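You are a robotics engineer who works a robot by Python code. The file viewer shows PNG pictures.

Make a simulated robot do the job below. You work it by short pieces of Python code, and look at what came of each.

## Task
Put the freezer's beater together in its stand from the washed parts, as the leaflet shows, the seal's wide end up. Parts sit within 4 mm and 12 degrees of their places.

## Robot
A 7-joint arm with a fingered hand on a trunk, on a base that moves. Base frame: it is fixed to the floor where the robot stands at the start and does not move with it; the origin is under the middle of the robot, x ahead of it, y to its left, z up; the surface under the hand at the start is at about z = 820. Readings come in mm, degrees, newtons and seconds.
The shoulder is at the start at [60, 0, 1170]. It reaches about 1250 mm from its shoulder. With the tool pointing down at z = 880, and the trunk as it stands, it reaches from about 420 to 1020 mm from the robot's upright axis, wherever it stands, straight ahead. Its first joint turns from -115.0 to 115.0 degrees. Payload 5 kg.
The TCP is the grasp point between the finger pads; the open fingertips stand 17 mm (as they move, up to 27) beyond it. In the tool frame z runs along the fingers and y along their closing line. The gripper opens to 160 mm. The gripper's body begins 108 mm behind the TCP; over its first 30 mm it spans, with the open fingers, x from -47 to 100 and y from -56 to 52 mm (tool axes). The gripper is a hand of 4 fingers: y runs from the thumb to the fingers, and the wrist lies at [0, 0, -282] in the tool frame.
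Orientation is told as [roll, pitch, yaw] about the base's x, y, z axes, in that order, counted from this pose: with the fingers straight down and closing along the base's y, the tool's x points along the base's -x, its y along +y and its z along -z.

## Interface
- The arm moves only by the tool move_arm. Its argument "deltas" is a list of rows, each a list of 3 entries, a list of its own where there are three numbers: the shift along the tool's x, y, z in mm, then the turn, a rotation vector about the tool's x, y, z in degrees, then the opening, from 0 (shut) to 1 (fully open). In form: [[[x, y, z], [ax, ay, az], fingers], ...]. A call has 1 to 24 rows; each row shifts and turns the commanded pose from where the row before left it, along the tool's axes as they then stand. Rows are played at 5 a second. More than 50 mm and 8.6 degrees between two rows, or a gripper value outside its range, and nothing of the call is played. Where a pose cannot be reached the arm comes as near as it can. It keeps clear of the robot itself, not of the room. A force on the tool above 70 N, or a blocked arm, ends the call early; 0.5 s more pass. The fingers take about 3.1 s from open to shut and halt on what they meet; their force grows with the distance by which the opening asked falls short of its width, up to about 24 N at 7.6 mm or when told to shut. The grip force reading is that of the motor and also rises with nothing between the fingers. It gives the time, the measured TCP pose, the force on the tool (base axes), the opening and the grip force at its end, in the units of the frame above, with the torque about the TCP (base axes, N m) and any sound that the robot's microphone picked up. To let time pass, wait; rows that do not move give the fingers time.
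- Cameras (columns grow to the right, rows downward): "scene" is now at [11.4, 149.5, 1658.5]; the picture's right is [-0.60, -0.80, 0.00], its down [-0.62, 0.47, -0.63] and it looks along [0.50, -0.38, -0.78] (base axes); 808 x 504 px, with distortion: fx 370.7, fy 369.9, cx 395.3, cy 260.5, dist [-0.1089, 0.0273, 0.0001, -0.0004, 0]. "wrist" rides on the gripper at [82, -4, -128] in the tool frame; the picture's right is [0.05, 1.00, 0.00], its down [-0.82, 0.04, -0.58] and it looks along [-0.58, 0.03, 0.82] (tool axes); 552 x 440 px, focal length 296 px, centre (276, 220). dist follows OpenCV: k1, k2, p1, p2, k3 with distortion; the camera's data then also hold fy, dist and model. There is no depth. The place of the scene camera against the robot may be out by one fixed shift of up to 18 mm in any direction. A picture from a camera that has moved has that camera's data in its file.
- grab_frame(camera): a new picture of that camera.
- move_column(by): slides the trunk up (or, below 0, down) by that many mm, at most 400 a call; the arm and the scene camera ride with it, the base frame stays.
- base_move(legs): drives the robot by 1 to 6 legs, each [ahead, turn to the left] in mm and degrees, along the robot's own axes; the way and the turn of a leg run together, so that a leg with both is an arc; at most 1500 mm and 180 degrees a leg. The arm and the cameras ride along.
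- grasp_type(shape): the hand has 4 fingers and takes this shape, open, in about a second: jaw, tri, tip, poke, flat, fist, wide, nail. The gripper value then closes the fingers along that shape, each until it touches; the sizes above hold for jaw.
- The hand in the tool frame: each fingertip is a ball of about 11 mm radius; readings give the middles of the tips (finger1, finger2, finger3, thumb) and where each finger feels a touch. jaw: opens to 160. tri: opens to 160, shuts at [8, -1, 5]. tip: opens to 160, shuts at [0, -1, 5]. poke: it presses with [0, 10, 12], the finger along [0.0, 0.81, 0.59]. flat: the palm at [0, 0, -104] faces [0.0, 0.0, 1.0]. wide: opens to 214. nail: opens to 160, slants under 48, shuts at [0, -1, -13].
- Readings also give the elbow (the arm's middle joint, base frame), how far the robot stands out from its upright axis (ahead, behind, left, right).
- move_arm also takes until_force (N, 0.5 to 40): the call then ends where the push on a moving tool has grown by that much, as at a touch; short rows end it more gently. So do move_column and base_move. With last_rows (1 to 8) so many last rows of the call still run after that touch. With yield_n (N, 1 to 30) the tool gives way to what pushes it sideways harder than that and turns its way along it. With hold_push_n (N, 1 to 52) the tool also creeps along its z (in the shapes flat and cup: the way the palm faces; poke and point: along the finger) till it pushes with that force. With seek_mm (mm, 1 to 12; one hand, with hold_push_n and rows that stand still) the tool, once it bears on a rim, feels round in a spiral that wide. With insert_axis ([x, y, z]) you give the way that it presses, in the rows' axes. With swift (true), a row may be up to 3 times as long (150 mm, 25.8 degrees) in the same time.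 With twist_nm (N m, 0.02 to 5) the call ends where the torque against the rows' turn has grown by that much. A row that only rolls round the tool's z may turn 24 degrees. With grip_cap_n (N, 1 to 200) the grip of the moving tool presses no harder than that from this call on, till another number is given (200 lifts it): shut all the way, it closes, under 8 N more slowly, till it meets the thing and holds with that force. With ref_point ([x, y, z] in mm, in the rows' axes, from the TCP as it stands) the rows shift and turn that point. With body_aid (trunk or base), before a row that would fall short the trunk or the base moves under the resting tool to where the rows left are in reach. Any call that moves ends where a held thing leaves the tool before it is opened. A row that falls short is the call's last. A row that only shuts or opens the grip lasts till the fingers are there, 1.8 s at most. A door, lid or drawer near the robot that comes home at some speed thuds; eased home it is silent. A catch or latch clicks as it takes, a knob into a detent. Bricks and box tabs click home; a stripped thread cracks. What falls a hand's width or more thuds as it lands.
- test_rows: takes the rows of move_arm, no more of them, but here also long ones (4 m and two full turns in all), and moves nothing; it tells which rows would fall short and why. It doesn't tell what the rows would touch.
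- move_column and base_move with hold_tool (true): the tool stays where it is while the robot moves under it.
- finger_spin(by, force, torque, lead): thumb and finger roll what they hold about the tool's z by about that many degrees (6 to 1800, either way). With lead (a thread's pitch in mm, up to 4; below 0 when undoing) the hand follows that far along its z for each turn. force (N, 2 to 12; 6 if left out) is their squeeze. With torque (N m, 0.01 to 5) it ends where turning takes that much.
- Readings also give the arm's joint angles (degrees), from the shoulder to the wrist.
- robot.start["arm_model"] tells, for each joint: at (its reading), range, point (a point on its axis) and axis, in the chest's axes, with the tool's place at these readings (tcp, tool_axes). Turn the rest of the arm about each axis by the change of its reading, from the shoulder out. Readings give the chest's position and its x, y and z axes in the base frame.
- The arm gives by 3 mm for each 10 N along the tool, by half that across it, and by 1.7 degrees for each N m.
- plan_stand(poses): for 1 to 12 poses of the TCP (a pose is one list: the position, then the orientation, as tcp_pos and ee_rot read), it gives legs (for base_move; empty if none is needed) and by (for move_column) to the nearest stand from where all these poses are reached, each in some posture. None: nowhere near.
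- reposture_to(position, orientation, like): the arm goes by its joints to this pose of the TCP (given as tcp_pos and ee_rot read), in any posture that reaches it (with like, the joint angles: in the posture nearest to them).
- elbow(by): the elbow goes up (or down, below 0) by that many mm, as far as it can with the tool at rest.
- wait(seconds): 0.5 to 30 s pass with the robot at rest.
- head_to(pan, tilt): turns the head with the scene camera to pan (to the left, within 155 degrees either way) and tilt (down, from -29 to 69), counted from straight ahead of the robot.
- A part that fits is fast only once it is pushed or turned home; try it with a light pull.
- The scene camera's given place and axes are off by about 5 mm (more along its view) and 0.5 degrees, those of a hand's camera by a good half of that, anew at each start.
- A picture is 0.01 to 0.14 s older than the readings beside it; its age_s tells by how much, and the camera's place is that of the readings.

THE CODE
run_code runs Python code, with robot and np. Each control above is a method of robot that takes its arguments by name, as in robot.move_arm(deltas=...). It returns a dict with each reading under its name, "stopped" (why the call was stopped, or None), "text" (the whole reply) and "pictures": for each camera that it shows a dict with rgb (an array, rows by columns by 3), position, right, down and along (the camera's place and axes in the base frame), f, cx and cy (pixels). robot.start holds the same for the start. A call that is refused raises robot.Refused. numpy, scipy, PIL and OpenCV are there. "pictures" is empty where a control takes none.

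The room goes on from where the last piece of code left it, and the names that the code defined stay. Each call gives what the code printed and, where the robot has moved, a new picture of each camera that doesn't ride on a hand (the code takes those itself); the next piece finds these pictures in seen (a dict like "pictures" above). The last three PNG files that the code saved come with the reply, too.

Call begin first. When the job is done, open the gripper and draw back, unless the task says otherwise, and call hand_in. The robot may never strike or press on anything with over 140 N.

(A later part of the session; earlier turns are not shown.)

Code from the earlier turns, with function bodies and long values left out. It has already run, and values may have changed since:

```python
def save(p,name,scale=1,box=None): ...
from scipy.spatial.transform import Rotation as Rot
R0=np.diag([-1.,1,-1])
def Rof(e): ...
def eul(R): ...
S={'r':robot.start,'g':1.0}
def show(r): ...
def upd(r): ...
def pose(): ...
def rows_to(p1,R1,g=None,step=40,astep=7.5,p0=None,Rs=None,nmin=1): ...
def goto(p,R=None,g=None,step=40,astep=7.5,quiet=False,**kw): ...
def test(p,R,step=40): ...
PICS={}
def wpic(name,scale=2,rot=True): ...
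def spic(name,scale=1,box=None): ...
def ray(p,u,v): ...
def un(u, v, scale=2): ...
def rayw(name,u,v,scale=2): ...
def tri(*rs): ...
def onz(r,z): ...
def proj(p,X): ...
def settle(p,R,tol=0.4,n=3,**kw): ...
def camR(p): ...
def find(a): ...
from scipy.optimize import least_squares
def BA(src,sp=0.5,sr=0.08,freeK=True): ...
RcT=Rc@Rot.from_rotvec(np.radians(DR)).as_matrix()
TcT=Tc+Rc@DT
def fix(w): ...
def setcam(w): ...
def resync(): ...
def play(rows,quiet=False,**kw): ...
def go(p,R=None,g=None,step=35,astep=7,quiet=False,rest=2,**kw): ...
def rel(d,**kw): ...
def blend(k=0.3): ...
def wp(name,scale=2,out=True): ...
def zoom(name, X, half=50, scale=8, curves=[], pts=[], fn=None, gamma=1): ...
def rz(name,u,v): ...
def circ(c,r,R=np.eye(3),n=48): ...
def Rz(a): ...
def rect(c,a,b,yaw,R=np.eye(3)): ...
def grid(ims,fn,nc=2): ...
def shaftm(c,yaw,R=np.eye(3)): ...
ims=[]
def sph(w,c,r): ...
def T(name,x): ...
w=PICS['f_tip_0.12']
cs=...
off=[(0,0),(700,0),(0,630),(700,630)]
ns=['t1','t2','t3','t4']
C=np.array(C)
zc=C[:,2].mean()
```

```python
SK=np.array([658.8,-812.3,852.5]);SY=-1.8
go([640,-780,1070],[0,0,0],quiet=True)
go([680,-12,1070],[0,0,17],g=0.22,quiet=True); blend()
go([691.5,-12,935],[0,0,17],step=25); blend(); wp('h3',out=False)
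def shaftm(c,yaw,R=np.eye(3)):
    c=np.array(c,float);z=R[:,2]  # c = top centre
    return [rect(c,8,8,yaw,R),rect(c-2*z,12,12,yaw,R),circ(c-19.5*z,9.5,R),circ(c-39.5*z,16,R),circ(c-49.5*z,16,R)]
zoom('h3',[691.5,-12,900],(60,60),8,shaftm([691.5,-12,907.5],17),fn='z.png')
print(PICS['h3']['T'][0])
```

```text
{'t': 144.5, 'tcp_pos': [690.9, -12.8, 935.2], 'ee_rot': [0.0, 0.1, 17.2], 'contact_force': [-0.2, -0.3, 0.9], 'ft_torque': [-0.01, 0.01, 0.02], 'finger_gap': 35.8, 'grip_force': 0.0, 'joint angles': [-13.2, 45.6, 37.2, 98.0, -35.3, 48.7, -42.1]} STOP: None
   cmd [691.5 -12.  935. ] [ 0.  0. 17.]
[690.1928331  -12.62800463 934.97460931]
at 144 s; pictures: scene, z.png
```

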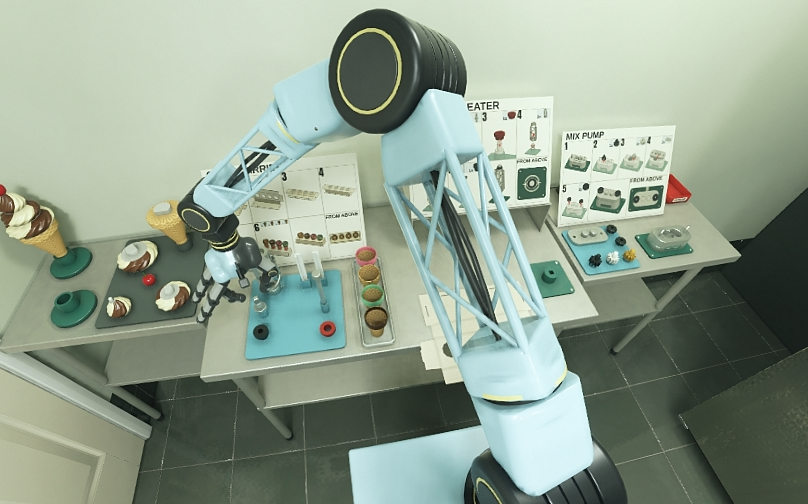

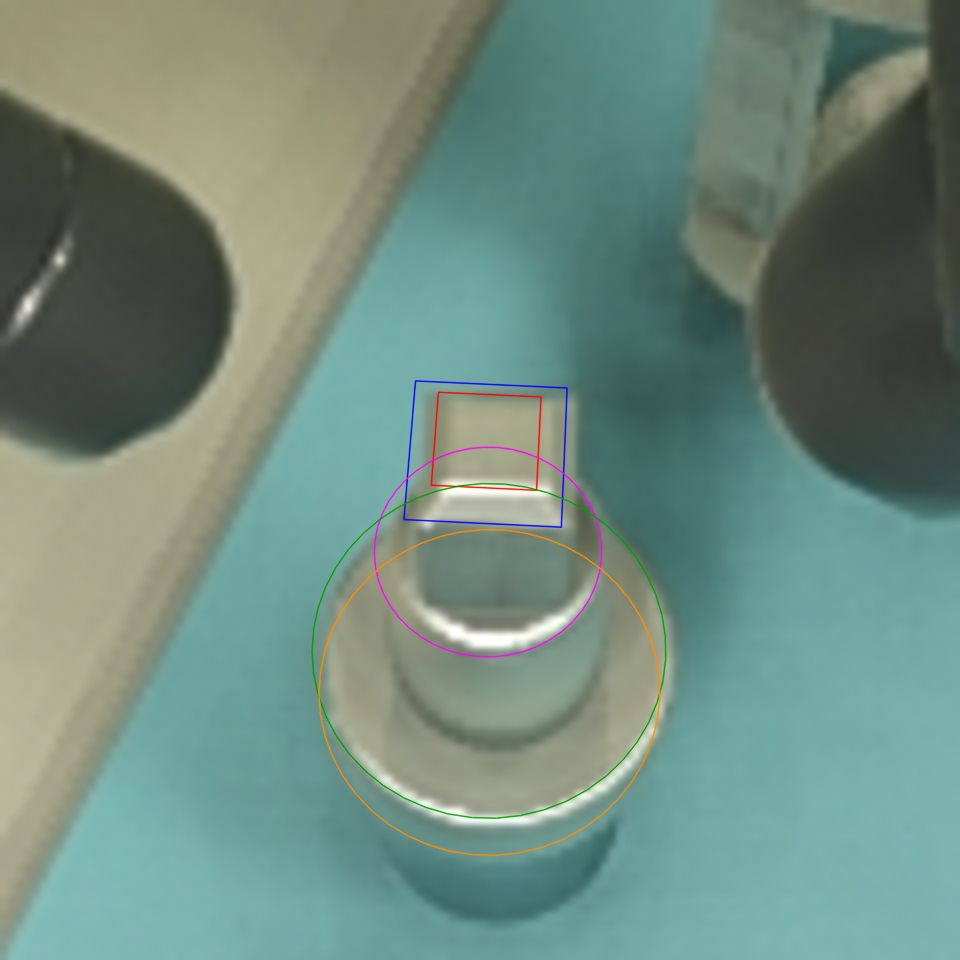

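```python
go([692.4,-12.2,903],[0,0,19],step=10,until_force=4)
r=play([[[0,0,0],[0,0,0],0.1]]*2+[[[0,0,0],[0,0,0],0]]*3,grip_cap_n=18)
print(r['text'])
wp('h4',out=False)
zoom('h4',[691.5,-12,890],(60,60),8,shaftm([691.4,-12.6,907.5],19),fn='z.png')
```

```text
{'t': 146.3, 'tcp_pos': [693.2, -11.7, 903.3], 'ee_rot': [0.2, 0.1, 18.9], 'contact_force': [0.0, 0.4, 0.2], 'ft_torque': [0.02, 0.03, 0.01], 'finger_gap': 35.8, 'grip_force': 0.1, 'joint angles': [-13.9, 48.1, 36.0, 97.9, -37.0, 46.4, -42.8]} STOP: None
   cmd [692.4 -12.2 903. ] [ 0.  0. 19.]
{'t': 149.4, 'tcp_pos': [693.5, -11.5, 902.8], 'ee_rot': [0.2, 0.1, 18.9], 'contact_force': [0.5, 1.1, -0.3], 'ft_torque': [0.0, 0.05, 0.0], 'finger_gap': 11.0, 'grip_force': 18.1, 'joint angles': [-13.9, 48.0, 36.0, 98.0, -37.0, 46.3, -42.8]} STOP: None
   cmd [692.4 -12.2 903. ] [ 0.  0. 19.]
t: 149.4
tcp_pos: [693.5, -11.5, 902.8]
ee_rot: [0.2, 0.1, 18.9]
contact_force: [0.5, 1.1, -0.3]
mean force: [0.08, 0.36, -0.01]
ft_torque: [0.0, 0.05, 0.0]
finger_gap: 11.0
grip_force: 18.1
shape: tip
fingertips: [[30.3, 98.4, 2.7], [-0.3, 12.2, 4.6], [-30.1, 107.5, -0.7], [0.7, -17.6, 3.4]]
touch: [-, [1.0, 4.7, 5.5], -, [0.1, -6.8, 3.2]]
joint angles: [-13.9, 48.0, 36.0, 98.0, -37.0, 46.3, -42.8]
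elbow: [525.5, -329.4, 1476.7]
joints allow a turn about the tool's z of: [290.0, -150.0]
trunk travel left (down, up): [-525.0, 465.0]
robot x, y, heading: [82.7, -443.1, -0.9]
stands out: [660.0, 310.0, 569.0, 350.0]
chest position: [85.3, -440.3, 1170.7]
chest axes: [[0.9998, -0.0213, -0.0002], [0.0213, 0.9998, -0.0003], [0.0002, 0.0003, 1.0]]
head pan, tilt: [-10.0, 50.1]
at 149 s; pictures: scene, z.png
```

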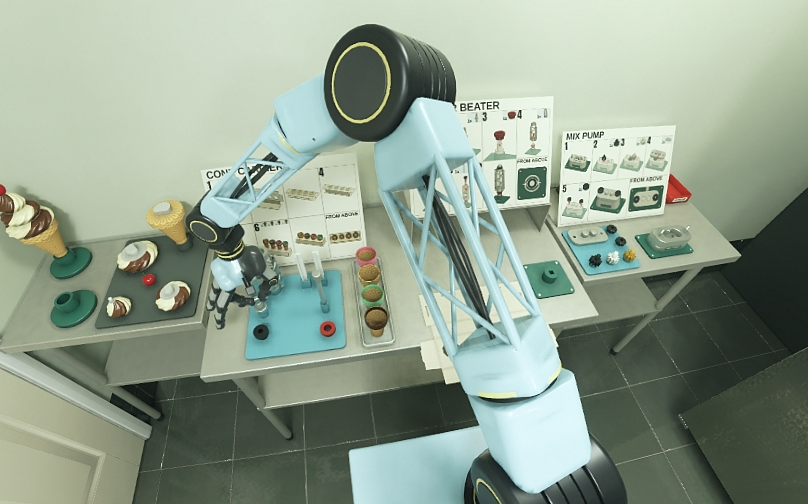

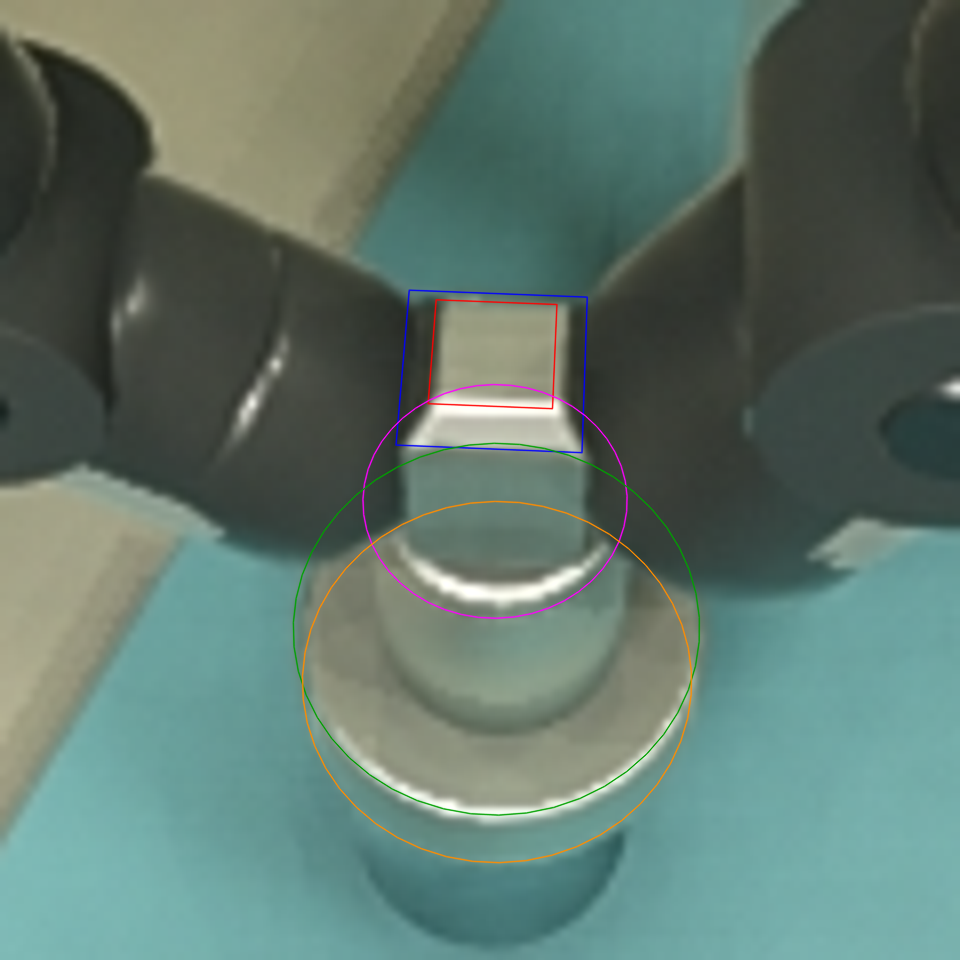

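```python
rel([0,0,50],step=8); wp('h5',out=False)
rel([0,0,130],step=25)
go([640,-400,1085],[0,0,5],step=30,quiet=True);blend()
go([SK[0],SK[1],1060],[0,0,SY],step=30,quiet=True);blend()
go([SK[0],SK[1],955],[0,0,SY],step=20);blend(); wp('h6',out=False)
ims=[]
for n in ('h5','h6'):
    p,R=PICS[n]['T']
    c=T(n,[1.3,-0.3,-4.3]);Ru=R@R0
    ims.append(zoom(n,T(n,[0,0,35]),(45,70),8,shaftm(c,1,Ru)+[rect(c-Ru[:,2]*80,12,12,1,Ru),rect(SK,13.2,13.2,SY)]))
grid(ims,'z.png')
```

```text
{'t': 151.5, 'tcp_pos': [692.6, -11.4, 955.3], 'ee_rot': [0.2, 0.1, 18.9], 'contact_force': [-0.2, -0.1, -2.2], 'ft_torque': [0.02, -0.01, -0.01], 'finger_gap': 10.9, 'grip_force': 18.0, 'joint angles': [-12.4, 44.5, 38.2, 97.4, -34.3, 50.2, -44.9]} STOP: None
   cmd [692.4 -12.2 953. ] [ 0.  0. 19.]
{'t': 153.2, 'tcp_pos': [694.0, -11.0, 1082.2], 'ee_rot': [0.2, 0.1, 18.9], 'contact_force': [0.4, 0.1, -1.5], 'ft_torque': [0.02, 0.02, -0.02], 'finger_gap': 10.7, 'grip_force': 17.7, 'joint angles': [-9.0, 36.8, 43.9, 93.3, -28.2, 61.4, -49.2]} STOP: None
   cmd [ 692.4  -12.2 1083. ] [ 0.  0. 19.]
{'t': 161.4, 'tcp_pos': [658.1, -813.0, 955.1], 'ee_rot': [0.1, 0.2, -2.0], 'contact_force': [0.2, 0.1, -2.2], 'ft_torque': [-0.03, -0.03, 0.0], 'finger_gap': 10.7, 'grip_force': 18.2, 'joint angles': [56.0, 36.1, 27.7, 107.5, -23.8, 42.4, -104.1]} STOP: None
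   cmd [ 658.8 -812.3  955. ] [-0.   0.  -1.8]
at 161 s; pictures: scene, z.png
```

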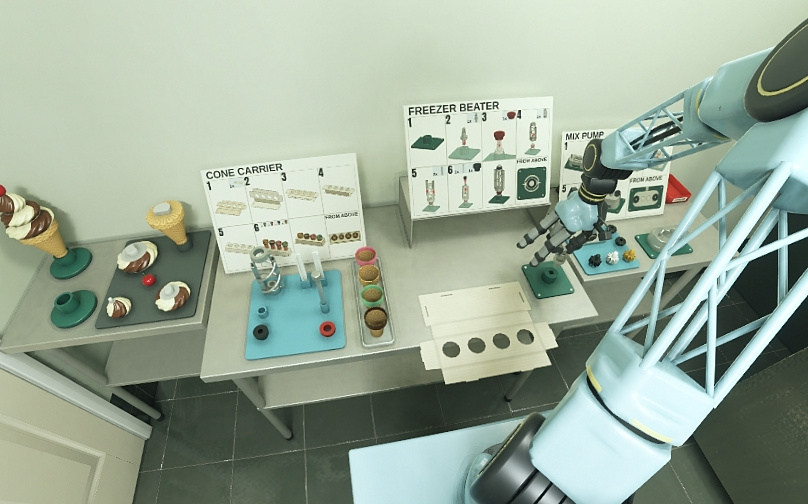

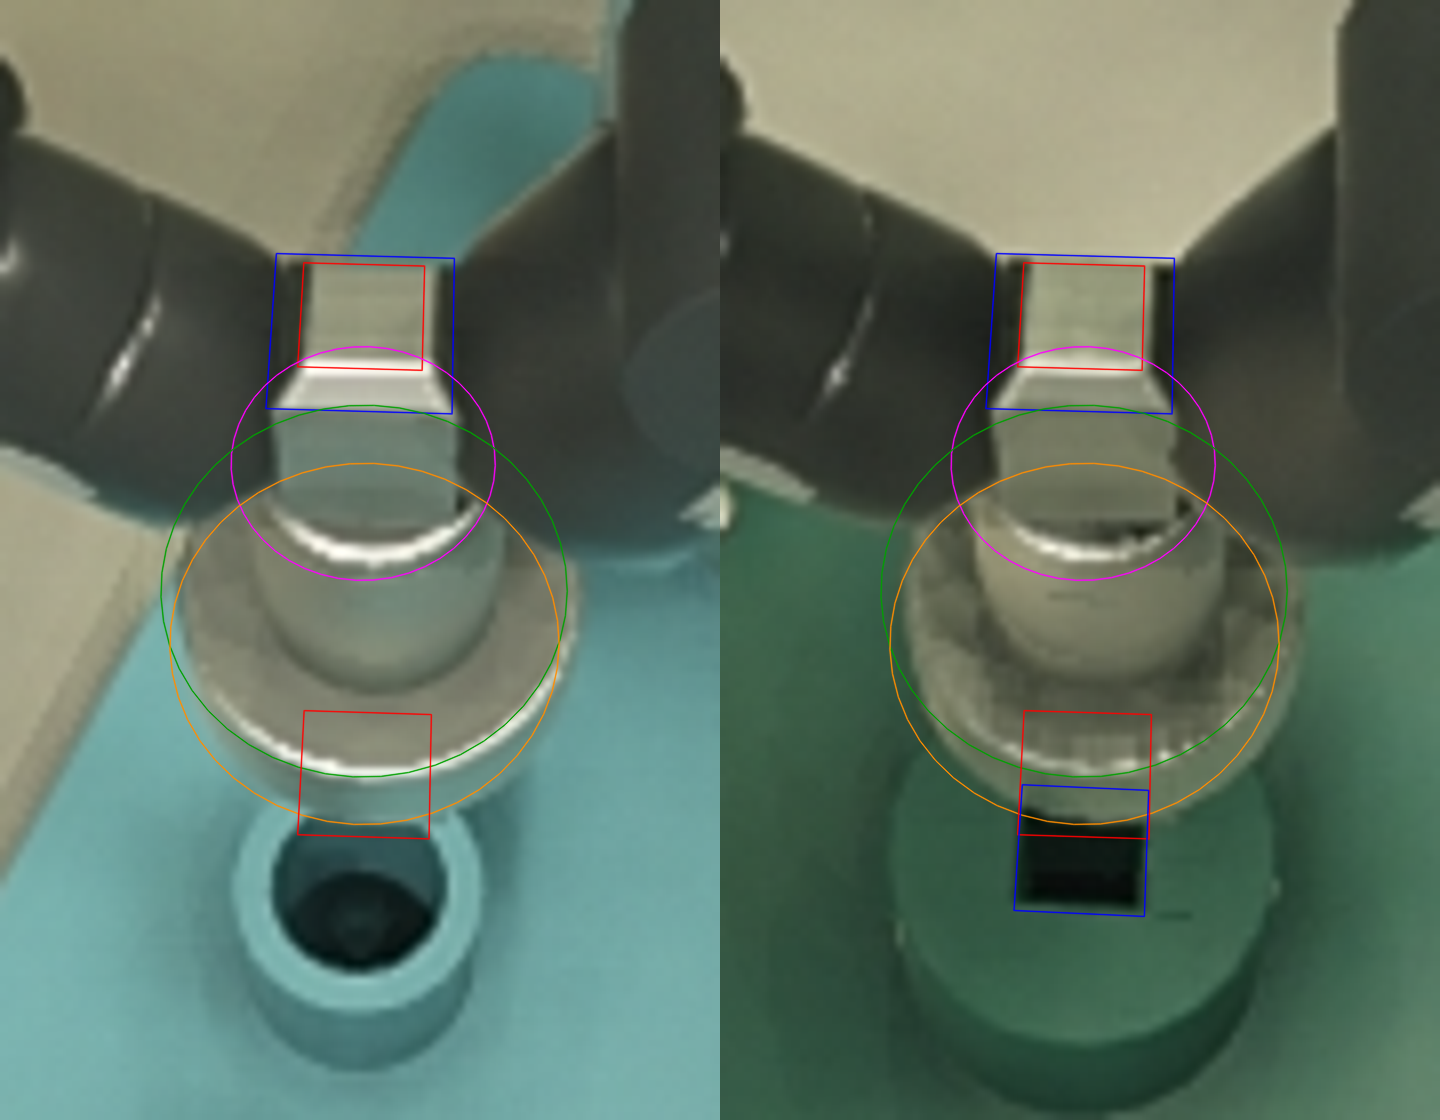

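```python
from scipy.ndimage import map_coordinates,gaussian_filter
def arc(c,r,a0,a1,R=np.eye(3),n=20):
    t=np.radians(np.linspace(a0,a1,n));return np.array(c)+np.c_[r*np.cos(t),r*np.sin(t),0*t]@R.T
def seg(a,b,n=10): return np.linspace(np.array(a,float),np.array(b,float),n)
def sil(w,a,b,r,n=10):
    a=np.array(a,float);b=np.array(b,float);ax=(b-a)/np.linalg.norm(b-a)
    d=w['position']-a;d-=ax*(d@ax);D=np.linalg.norm(d);d/=D;s=np.cross(ax,d);c=r/D;q=np.sqrt(1-c*c)
    return [seg(a,b,n)+r*(c*d+k*q*s) for k in (1,-1)]
def efit(model,x0,ws,sig,rng=(3,2,1.5,1.2),minG=3,verbose=True):
    # model(x,w)-> list of 3D polylines ; sig: prior sd
    x=np.array(x0,float);x0=x.copy();sig=np.array(sig,float)
    ims=[gaussian_filter(w['rgb'].astype(float),(0.5,0.5,0)) for w in ws]
    for rg in rng:
        obs=[]
        for w,im in zip(ws,ims):
            cs=[proj(w,c) for c in model(x,w)]
            q=np.vstack(cs);t=np.vstack([np.gradient(c,axis=0) for c in cs]);t/=np.linalg.norm(t,axis=1,keepdims=True)+1e-9
            n=np.c_[-t[:,1],t[:,0]];s=np.arange(-rg-.5,rg+.51,0.1)
            P=q[:,None]+s[None,:,None]*n[:,None]
            v=np.stack([np.mean([map_coordinates(im[...,k],[(P+o*t[:,None])[...,1],(P+o*t[:,None])[...,0]],order=3 if o==0 else 1,mode='nearest') for o in (-1,0,1)],0) for k in range(3)],-1)
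            g=np.linalg.norm(v[:,10:]-v[:,:-10],axis=2)/1.732;ss=s[5:-5]
            j=g.argmax(1);gm=g.max(1);ok=(gm>minG)&(j>0)&(j<len(ss)-1)
            obs.append((q+ss[j][:,None]*n,n,ok*np.minimum(1,np.sqrt(gm/15))))
        def res(x):
            return np.r_[np.concatenate([((proj(w,np.vstack(model(x,w)))-o[0])*o[1]).sum(1)*o[2] for w,o in zip(ws,obs)])/0.3,(x-x0)/sig]
        s=least_squares(res,x,loss='soft_l1',x_scale=np.minimum(sig,1));x=s.x
    sd=np.sqrt(np.diag(np.linalg.inv(s.jac.T@s.jac)))
    if verbose: print('fit',x.round(2),'sd',sd.round(2),'rms px',round(0.3*np.sqrt(np.mean(s.fun**2)),2),'used',sum((o[2]>0).sum() for o in obs),'/',sum(len(o[2]) for o in obs))
    return x
def Rtilt(rx,ry,yaw=0): return Rot.from_euler('xyz',[rx,ry,0],degrees=True).as_matrix()@Rz(yaw)
def hand(name):
    # a copy of the picture in the 'upright hand frame' (origin TCP, x ahead, y left, z up when the hand points down)
    w=dict(PICS[name]);w['T']=(np.zeros(3),R0);setcam(w);PICS[name+'H']=w;return w
def shaftE(x,w):
    c=x[:3];R=Rtilt(x[3],x[4],x[5]);z=R[:,2];L=lambda v:c+R@np.array(v,float)
    return [arc(c-z*x[6],x[7],75,105,R,6),arc(c-z*x[6],x[7],255,285,R,6),arc(c-z*(x[6]+10),x[7],110,150,R,8),arc(c-z*(x[6]+10),x[7],210,250,R,8),
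      arc(c-z*x[6],x[8],120,240,R),seg(L([-6,6,-3]),L([-6,6,-14])),seg(L([-6,-6,-3]),L([-6,-6,-14])),seg(L([4,3,0]),L([4,-3,0])),seg(L([-6,4,-2]),L([-6,-4,-2]))]
ims=[]
for n in ('h4','h6'):
    w=hand(n)
    x=efit(shaftE,[-1.3,-0.5,4.3,0 if n=='h4' else -1.6,0,1,39.5,16,9],[w],[1,1,0.3,3,3,3,0.05,0.1,0.1])
    ims.append(zoom(n+'H',[0,0,-30],(45,60),8,shaftE(x,w)))
grid(ims,'z.png');xs=x
```

```text
fit [-1.01 -0.83  4.23 -0.11  0.98  0.55 39.5  15.9   9.19] sd [0.18 0.15 0.29 0.23 0.24 1.13 0.05 0.08 0.13] rms px 0.27 used 80 / 88
fit [-0.85 -0.74  4.28 -1.59  0.37 -1.81 39.5  15.83  8.42] sd [0.17 0.13 0.27 0.18 0.21 1.   0.05 0.09 0.13] rms px 0.36 used 88 / 88
at 161 s; pictures: z.png
```

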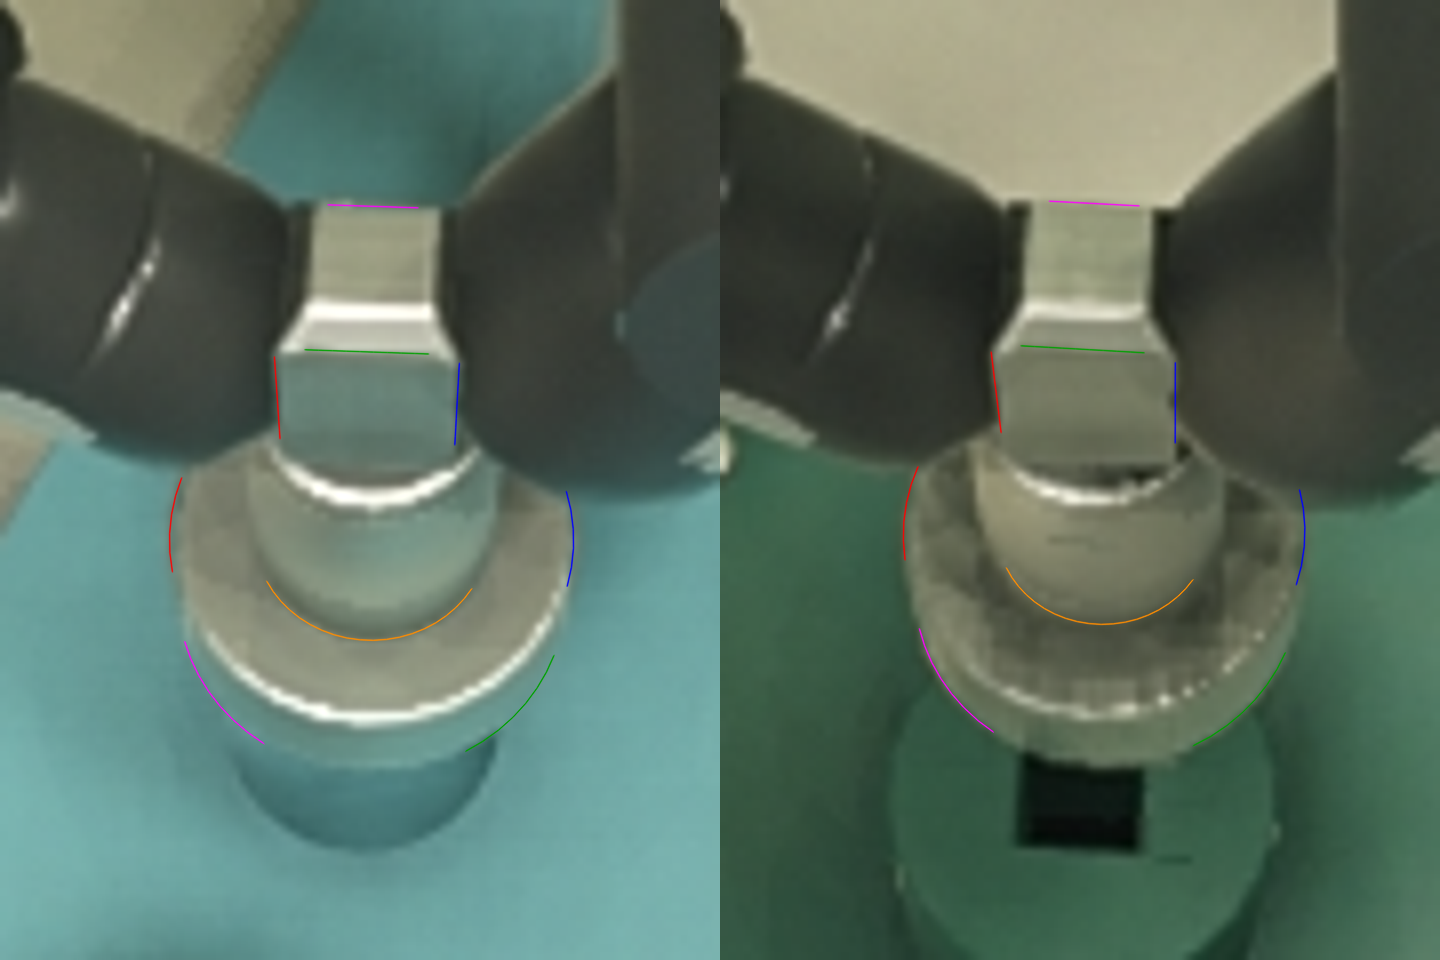

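```python
def toolfor(po,Ro,pw,Rw):
    Rh=Rw@Ro.T; return np.array(pw,float)-Rh@np.array(po,float),Rh@R0
Ro=Rtilt(-1.6,0,0.5);top=np.array([-0.9,-0.75,4.3]);bot=top-Ro[:,2]*82
p,R=toolfor(bot,Ro,SK+[0,0,6],Rz(SY))
go(p,R,step=8); wp('h7',out=False)
def standE(x,w): 
    c=[x[0],x[1],852.5]
    return [arc(c,20,95,265,n=40)]
x=efit(standE,SK[:2],[PICS['h7']],[2,2])
p7,R7=PICS['h7']['T'];Rh=R7@R0.T
print('bottom',p7+Rh@bot,'axis',Rh@Ro[:,2])
zoom('h7',SK+[0,0,20],(45,70),8,standE(x,None)+[rect([x[0],x[1],852.5],13.2,13.2,SY)],fn='z.png')
```

```text
{'t': 162.5, 'tcp_pos': [659.3, -811.6, 935.6], 'ee_rot': [1.6, 0.0, -2.5], 'contact_force': [-1.6, 0.2, -2.2], 'ft_torque': [0.0, 0.01, -0.02], 'finger_gap': 10.7, 'grip_force': 17.7, 'joint angles': [56.2, 38.1, 27.6, 107.1, -23.5, 41.4, -104.3]} STOP: None
   cmd [ 659.7 -811.5  936.2] [ 1.6  0.  -2.3]
fit [ 658.06 -811.7 ] sd [0.1 0.1] rms px 0.3 used 35 / 40
bottom [ 657.92164857 -812.32813008  858.06468759] axis [3.23692025e-04 4.94602299e-04 9.99999825e-01]
at 163 s; pictures: scene, z.png
```

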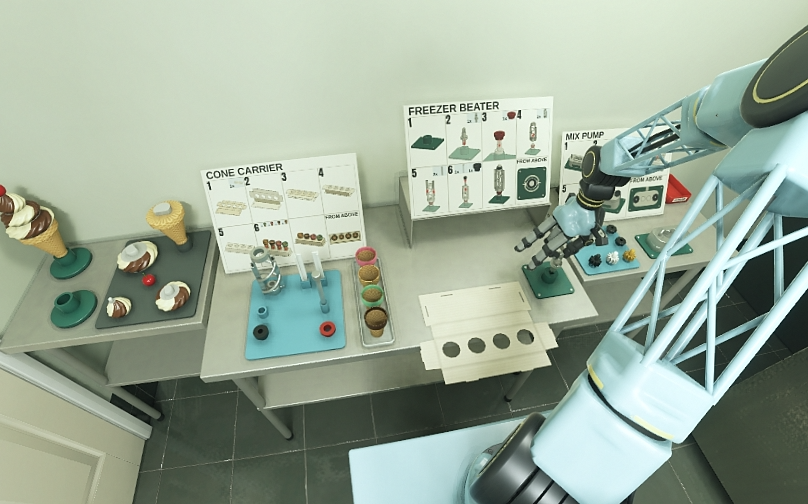

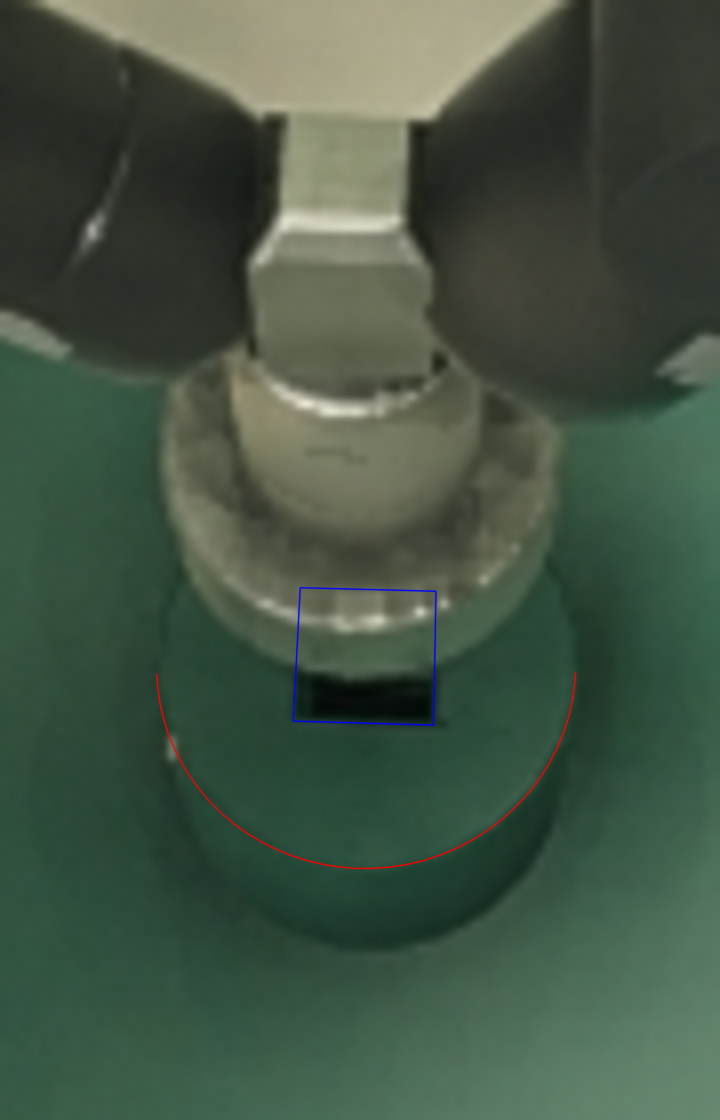

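```python
rel([0,0.4,0],quiet=True,rest=1)
r=rel([0,0,-42],step=2.5,until_force=3,rest=0); print(r['text'][:200])
wp('h8',out=False); zoom('h8',SK+[0,0,20],(45,70),8,fn='z.png')
```

```text
{'t': 166.8, 'tcp_pos': [659.7, -812.2, 901.2], 'ee_rot': [1.6, 0.0, -2.5], 'contact_force': [0.7, 0.8, -1.0], 'ft_torque': [0.01, -0.01, 0.01], 'finger_gap': 10.7, 'grip_force': 17.9, 'joint angles': [54.9, 41.0, 25.9, 107.3, -25.1, 38.4, -103.2]} STOP: stopped in row 16: the force on the tool changed by as much as was asked; the commanded pose now lies on the row's line, as far along as the tool got
   cmd [ 659.7 -812.2  901.2] [ 1.6  0.  -2.5]
t: 166.8
tcp_pos: [659.7, -812.2, 901.2]
ee_rot: [1.6, 0.0, -2.5]
contact_force: [0.7, 0.8, -1.0]
ft_torque: [0.01, -0.01, 0.01]
finger_gap: 10.7
grip_force: 17.9
shape: tip
fingertips: [[30.0, 95.1,
at 167 s; pictures: scene, z.png
```

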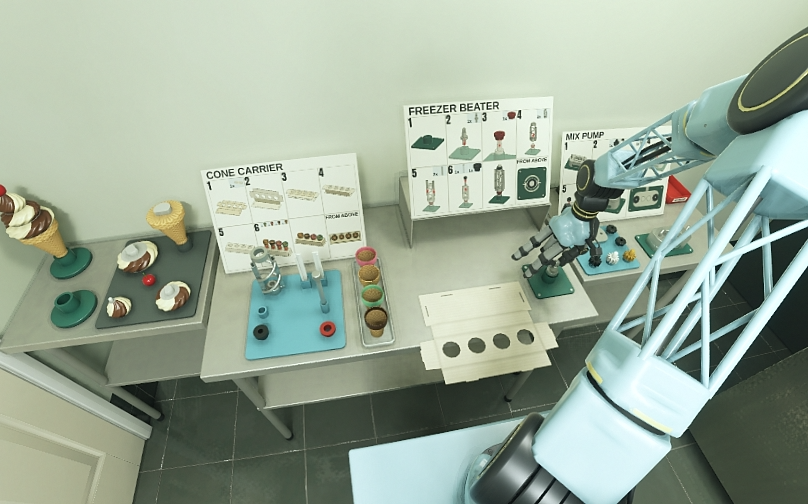

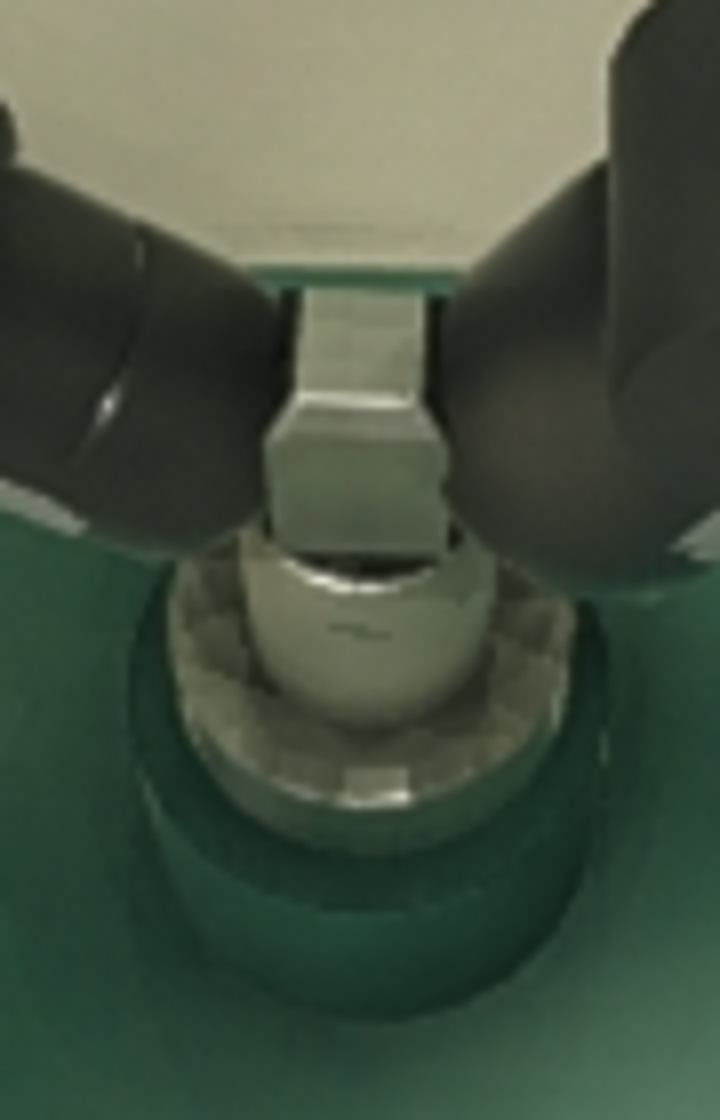

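```python
for i in range(4):
    r=rel([0,0,-0.8],rest=3,quiet=True); print(r['tcp_pos'],r['mean force'],S['cmd'][0].round(1))
    if r['mean force'][2]>5: break
```

```text
[659.8, -812.2, 901.1] [-0.26, 0.96, -0.14] [ 659.7 -812.2  900.4]
[659.5, -811.4, 899.5] [0.0, 0.14, 2.58] [ 659.7 -812.2  899.6]
[659.6, -811.5, 899.3] [-0.12, 0.31, 5.04] [ 659.7 -812.2  898.8]
at 169 s; pictures: scene
```

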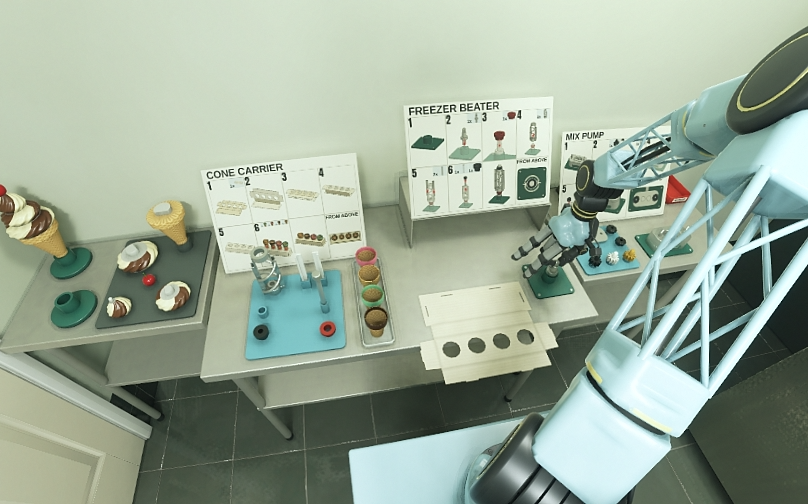

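```python
rel([0,0,1.5],quiet=True)
play([[[0,0,0],[0,0,0],0.3]]*3,quiet=True)
go([655,-812,940],[0,0,SY],quiet=True,step=15); wp('t5',out=False)
go([640,-812,900],[0,-30,-25],g=0.6,step=15,astep=5); wp('t6',out=False)
go([655,-812,940],[0,0,-50],step=15,astep=6); wp('t7',out=False)
grid([zoom(n,SK+[0,0,20],(40,65),7,shaftm([SK[0],SK[1],904],SY)+[circ(SK,20)]) for n in ('t5','t6','t7')],'z.png',3)
```

```text
{'t': 176.4, 'tcp_pos': [638.8, -812.1, 897.8], 'ee_rot': [0.2, -30.0, -24.8], 'contact_force': [0.2, -0.2, 0.2], 'ft_torque': [-0.03, 0.01, 0.02], 'finger_gap': 94.5, 'grip_force': 0.1, 'joint angles': [46.5, 32.6, 8.2, 130.2, -20.8, -12.0, -85.7]} STOP: None
   cmd [ 640. -812.  900.] [ -0. -30. -25.]
{'t': 178.3, 'tcp_pos': [656.5, -812.7, 937.9], 'ee_rot': [0.1, -0.3, -49.9], 'contact_force': [0.5, 0.7, 0.0], 'ft_torque': [-0.05, -0.02, 0.01], 'finger_gap': 94.5, 'grip_force': 0.1, 'joint angles': [41.1, 34.4, 8.1, 108.4, -7.5, 37.5, -69.8]} STOP: None
   cmd [ 655. -812.  940.] [  0.   0. -50.]
at 178 s; pictures: scene, z.png
```

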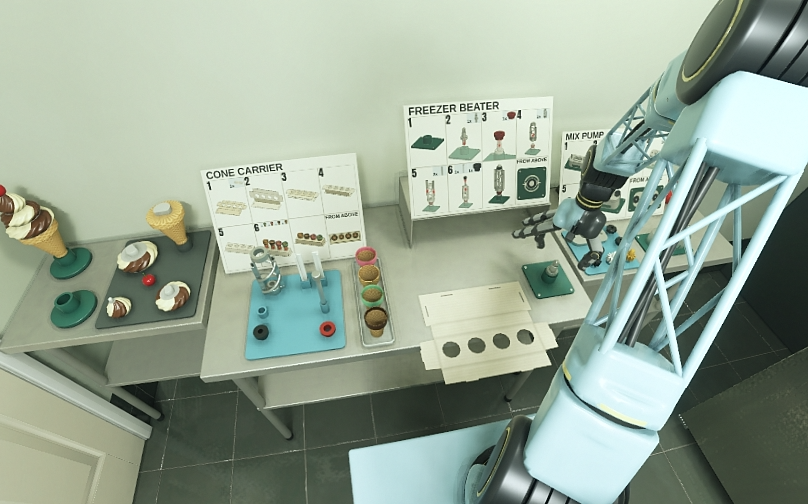

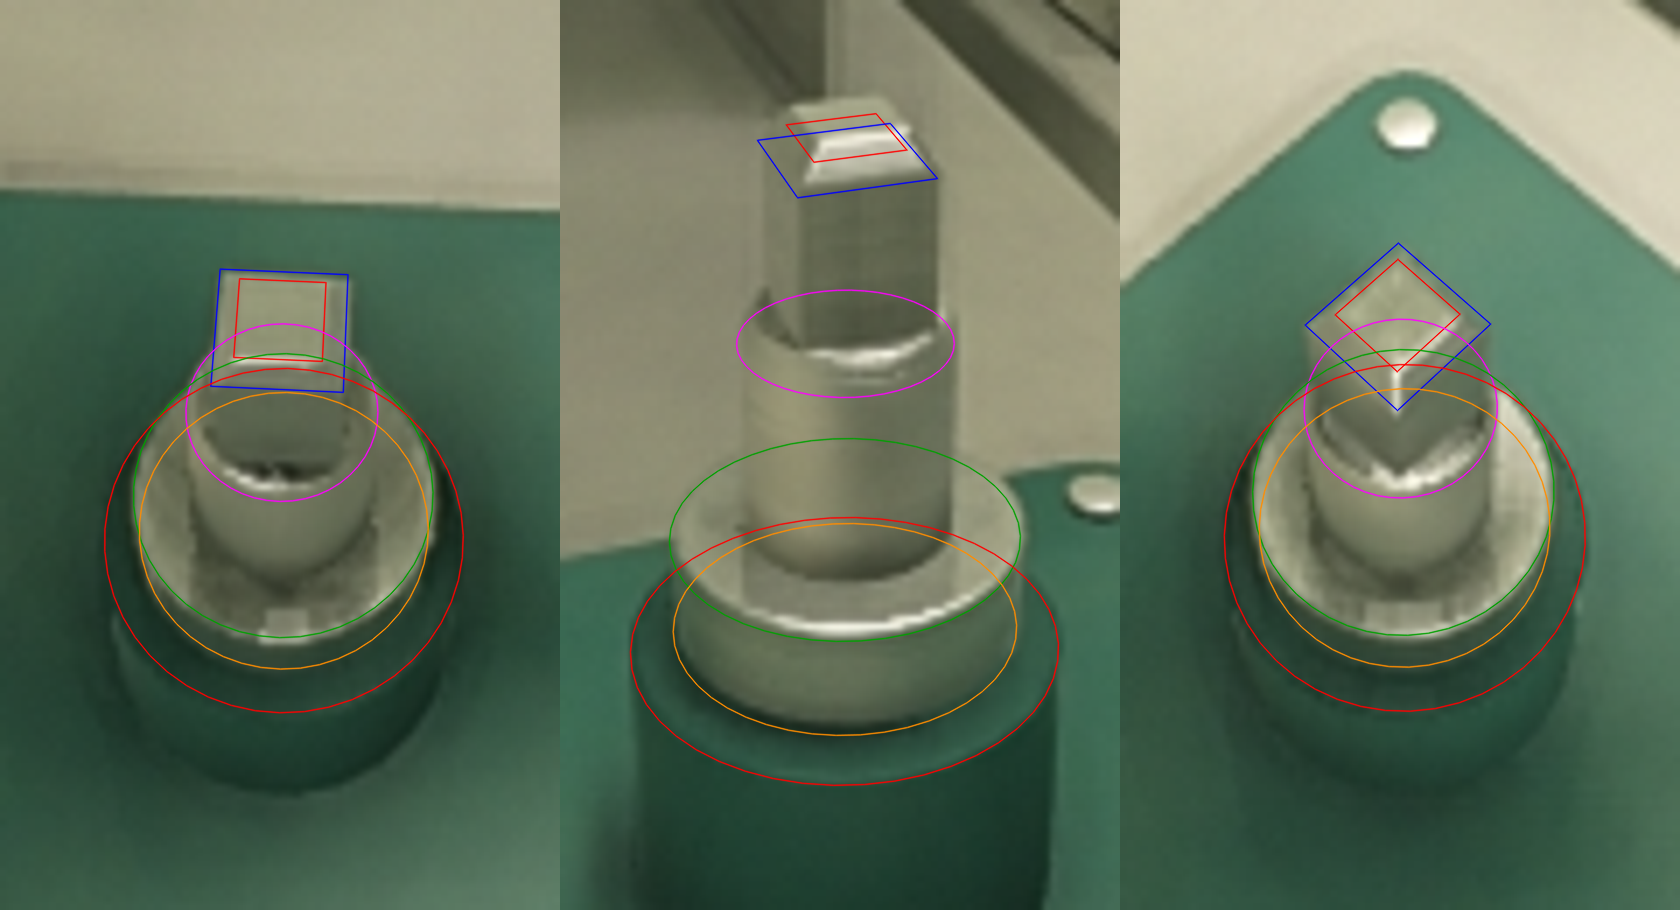

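```python
go([638,-798,940],[0,-25,-35],g=1,quiet=True)
print(test([638,-798,880],[0,-48,-35]))
go([638,-798,880],[0,-48,-35],step=12,astep=4,until_force=6); wp('t8')
zoom('t8',SK+[0,0,10],(50,60),9,[circ(SK,20),circ(SK+[0,0,2],15.85),circ(SK+[0,0,12],15.85),circ(SK+[0,0,-26],20)],fn='z.png')
```

```text
every row is in reach
fingertips at the last pose, as now bent (base frame): [[685.0, -677.0, 869.0], [694.0, -726.0, 878.0], [717.0, -701.0, 914.0], [588.0, -874.0, 879.0]]
{'t': 182.9, 'tcp_pos': [637.0, -797.4, 878.2], 'ee_rot': [0.0, -48.0, -34.9], 'contact_force': [0.0, -0.3, 0.4], 'ft_torque': [-0.02, -0.02, -0.02], 'finger_gap': 159.8, 'grip_force': 0.1, 'joint angles': [23.5, 40.6, -12.5, 139.9, -6.8, -48.2, -79.0]} STOP: None
   cmd [ 638. -798.  880.] [  0. -48. -35.]
at 183 s; pictures: scene, t8.png, z.png
```

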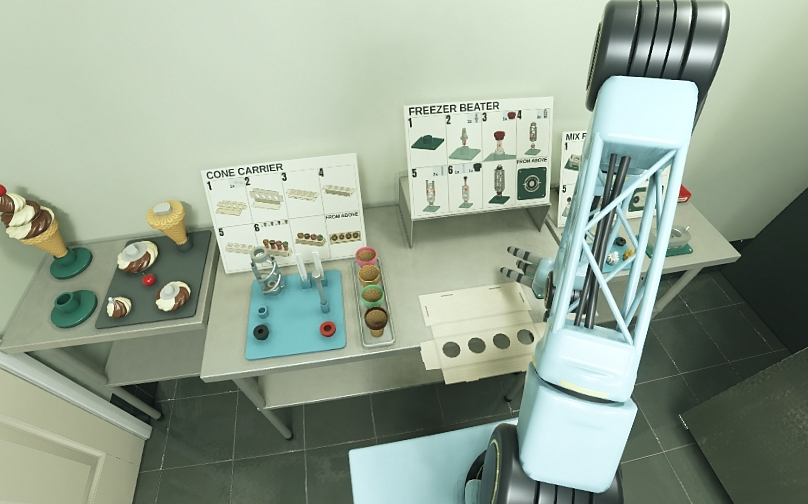

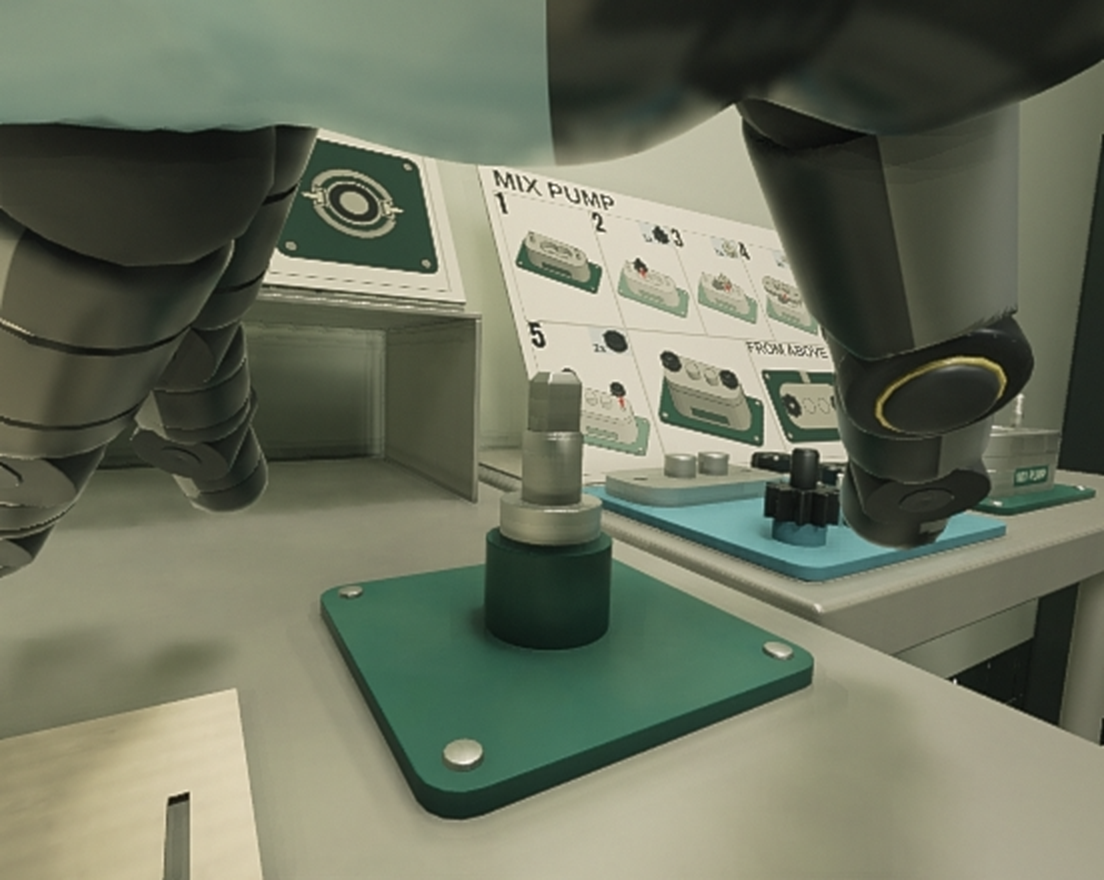

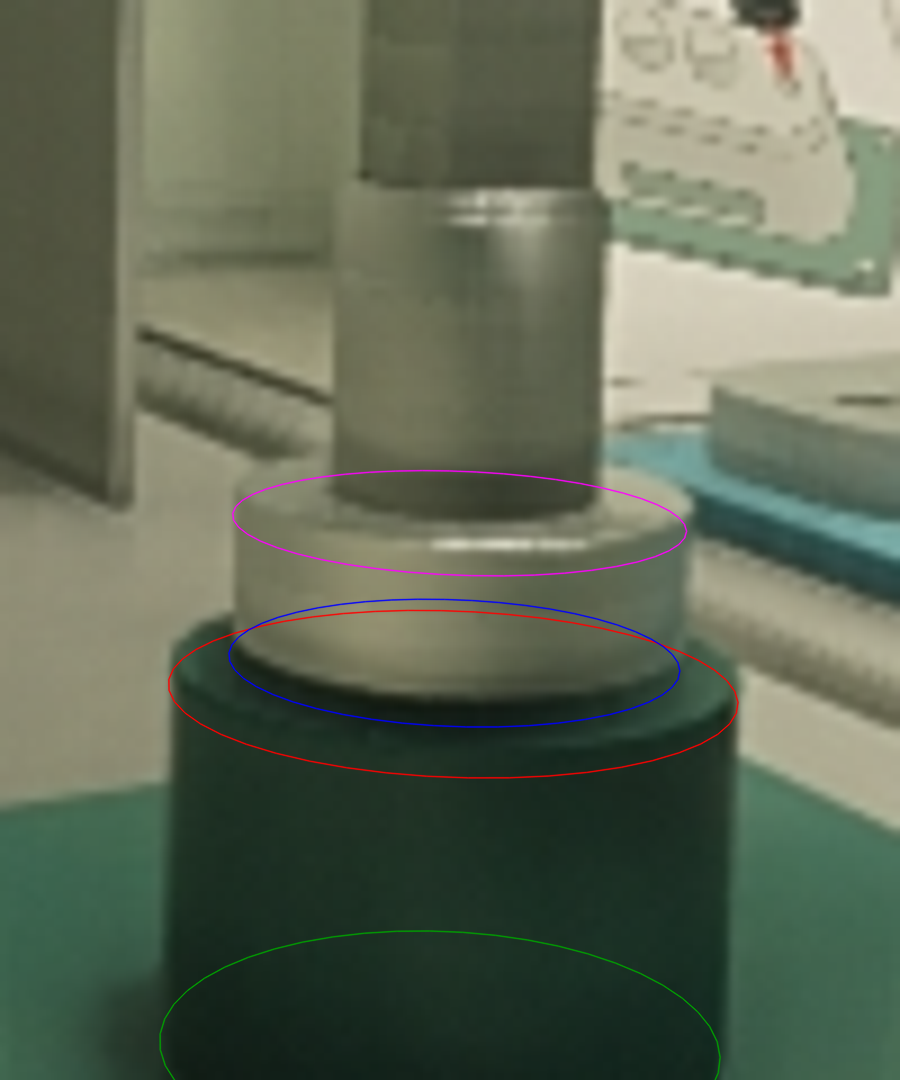

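```python
go([630,-790,950],[0,-20,-30],quiet=True,step=20,astep=5)
go([640,-650,1100],[0,-20,0],quiet=True); blend()
upd(robot.grasp_type(shape='jaw'));S['g']=1
L0=np.array([920,-650,1070.]);Ln=np.array([-0.87,0,0.49])
def campose(az,el,roll,D,tgt):
    d=np.array([np.cos(np.radians(el))*np.cos(np.radians(az)),np.cos(np.radians(el))*np.sin(np.radians(az)),-np.sin(np.radians(el))])
    rt=np.cross([0,0,1],d);rt/=np.linalg.norm(rt);dn=np.cross(d,rt)
    C=np.c_[rt,dn,d]@Rz(roll);R=C@RcT.T
    return np.array(tgt)-d*D-R@TcT,R
views=[(0,35,0),(35,35,0),(40,40,45),(10,45,65),(0,65,30),(0,65,-30),(-15,45,-65),(-40,40,-45),(-40,35,0),(-30,10,0),(0,5,0),(25,12,0),(20,15,-40),(0,25,-70),(-20,15,40),(0,25,70),(0,60,0)]
box=np.array([[x,y,z] for x in(-50,50) for y in (-106,101) for z in(-100,17)]+[[x,y,z] for x in(-50,105) for y in (-60,60) for z in(-170,-100)])
for i,v in enumerate(views):
    p,R=campose(*v,330,L0)
    B=p+box@R.T;cl=((B-L0)@Ln).min()
    t=robot.test_rows(deltas=rows_to(p,R,1,100,14,*S['cmd']))['text']
    if cl<45 or B[:,2].min()<930 or 'every row' not in t: print(i,'skip',cl.round(),B[:,2].min().round(),t[:80]); continue
    r=go(p,R,quiet=True,rest=4);blend(0.15);wp('d%d'%i,out=False);print(i,cl.round(),r['stopped'],(pose()[0]-p).round(1),r['elbow'])
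```

```text
0 123.0 None [-0.7 -0.9 -1.4] [267.4, -605.9, 1627.1]
1 60.0 None [-1.   1.  -2.4] [278.7, -735.9, 1551.8]
2 63.0 None [-1.2 -0.6 -0.4] [366.0, -770.3, 1476.4]
3 97.0 None [ 0.1 -1.6 -2.1] [284.9, -725.8, 1554.8]
4 61.0 None [ 1.   1.  -2.5] [414.9, -661.7, 1529.4]
5 68.0 None [0.9 0.2 0.7] [416.6, -608.0, 1558.5]
6 105.0 None [-1.3 -0.4  1. ] [328.6, -529.8, 1628.8]
7 58.0 None [-0.9 -0.1 -0.3] [399.4, -533.2, 1593.2]
8 49.0 None [-0.3  0.1 -2.3] [325.3, -541.1, 1626.8]
9 70.0 None [ 2.2  0.1 -0.1] [305.7, -489.2, 1642.4]
10 125.0 None [1.9 0.6 0.1] [213.9, -716.6, 1583.8]
11 81.0 None [0.9 0.2 0.9] [210.9, -753.4, 1557.2]
12 121.0 None [ 1.6  0.7 -1.1] [203.5, -704.5, 1595.5]
13 119.0 None [-0.  -0.4 -1.1] [281.7, -571.4, 1632.2]
14 119.0 None [0.  0.7 0.7] [189.3, -805.5, 1508.2]
15 124.0 None [ 0.4 -1.2 -1. ] [230.4, -718.5, 1585.0]
16 96.0 None [0.  3.1 0.4] [445.3, -434.1, 1574.8]
at 228 s; pictures: scene
```

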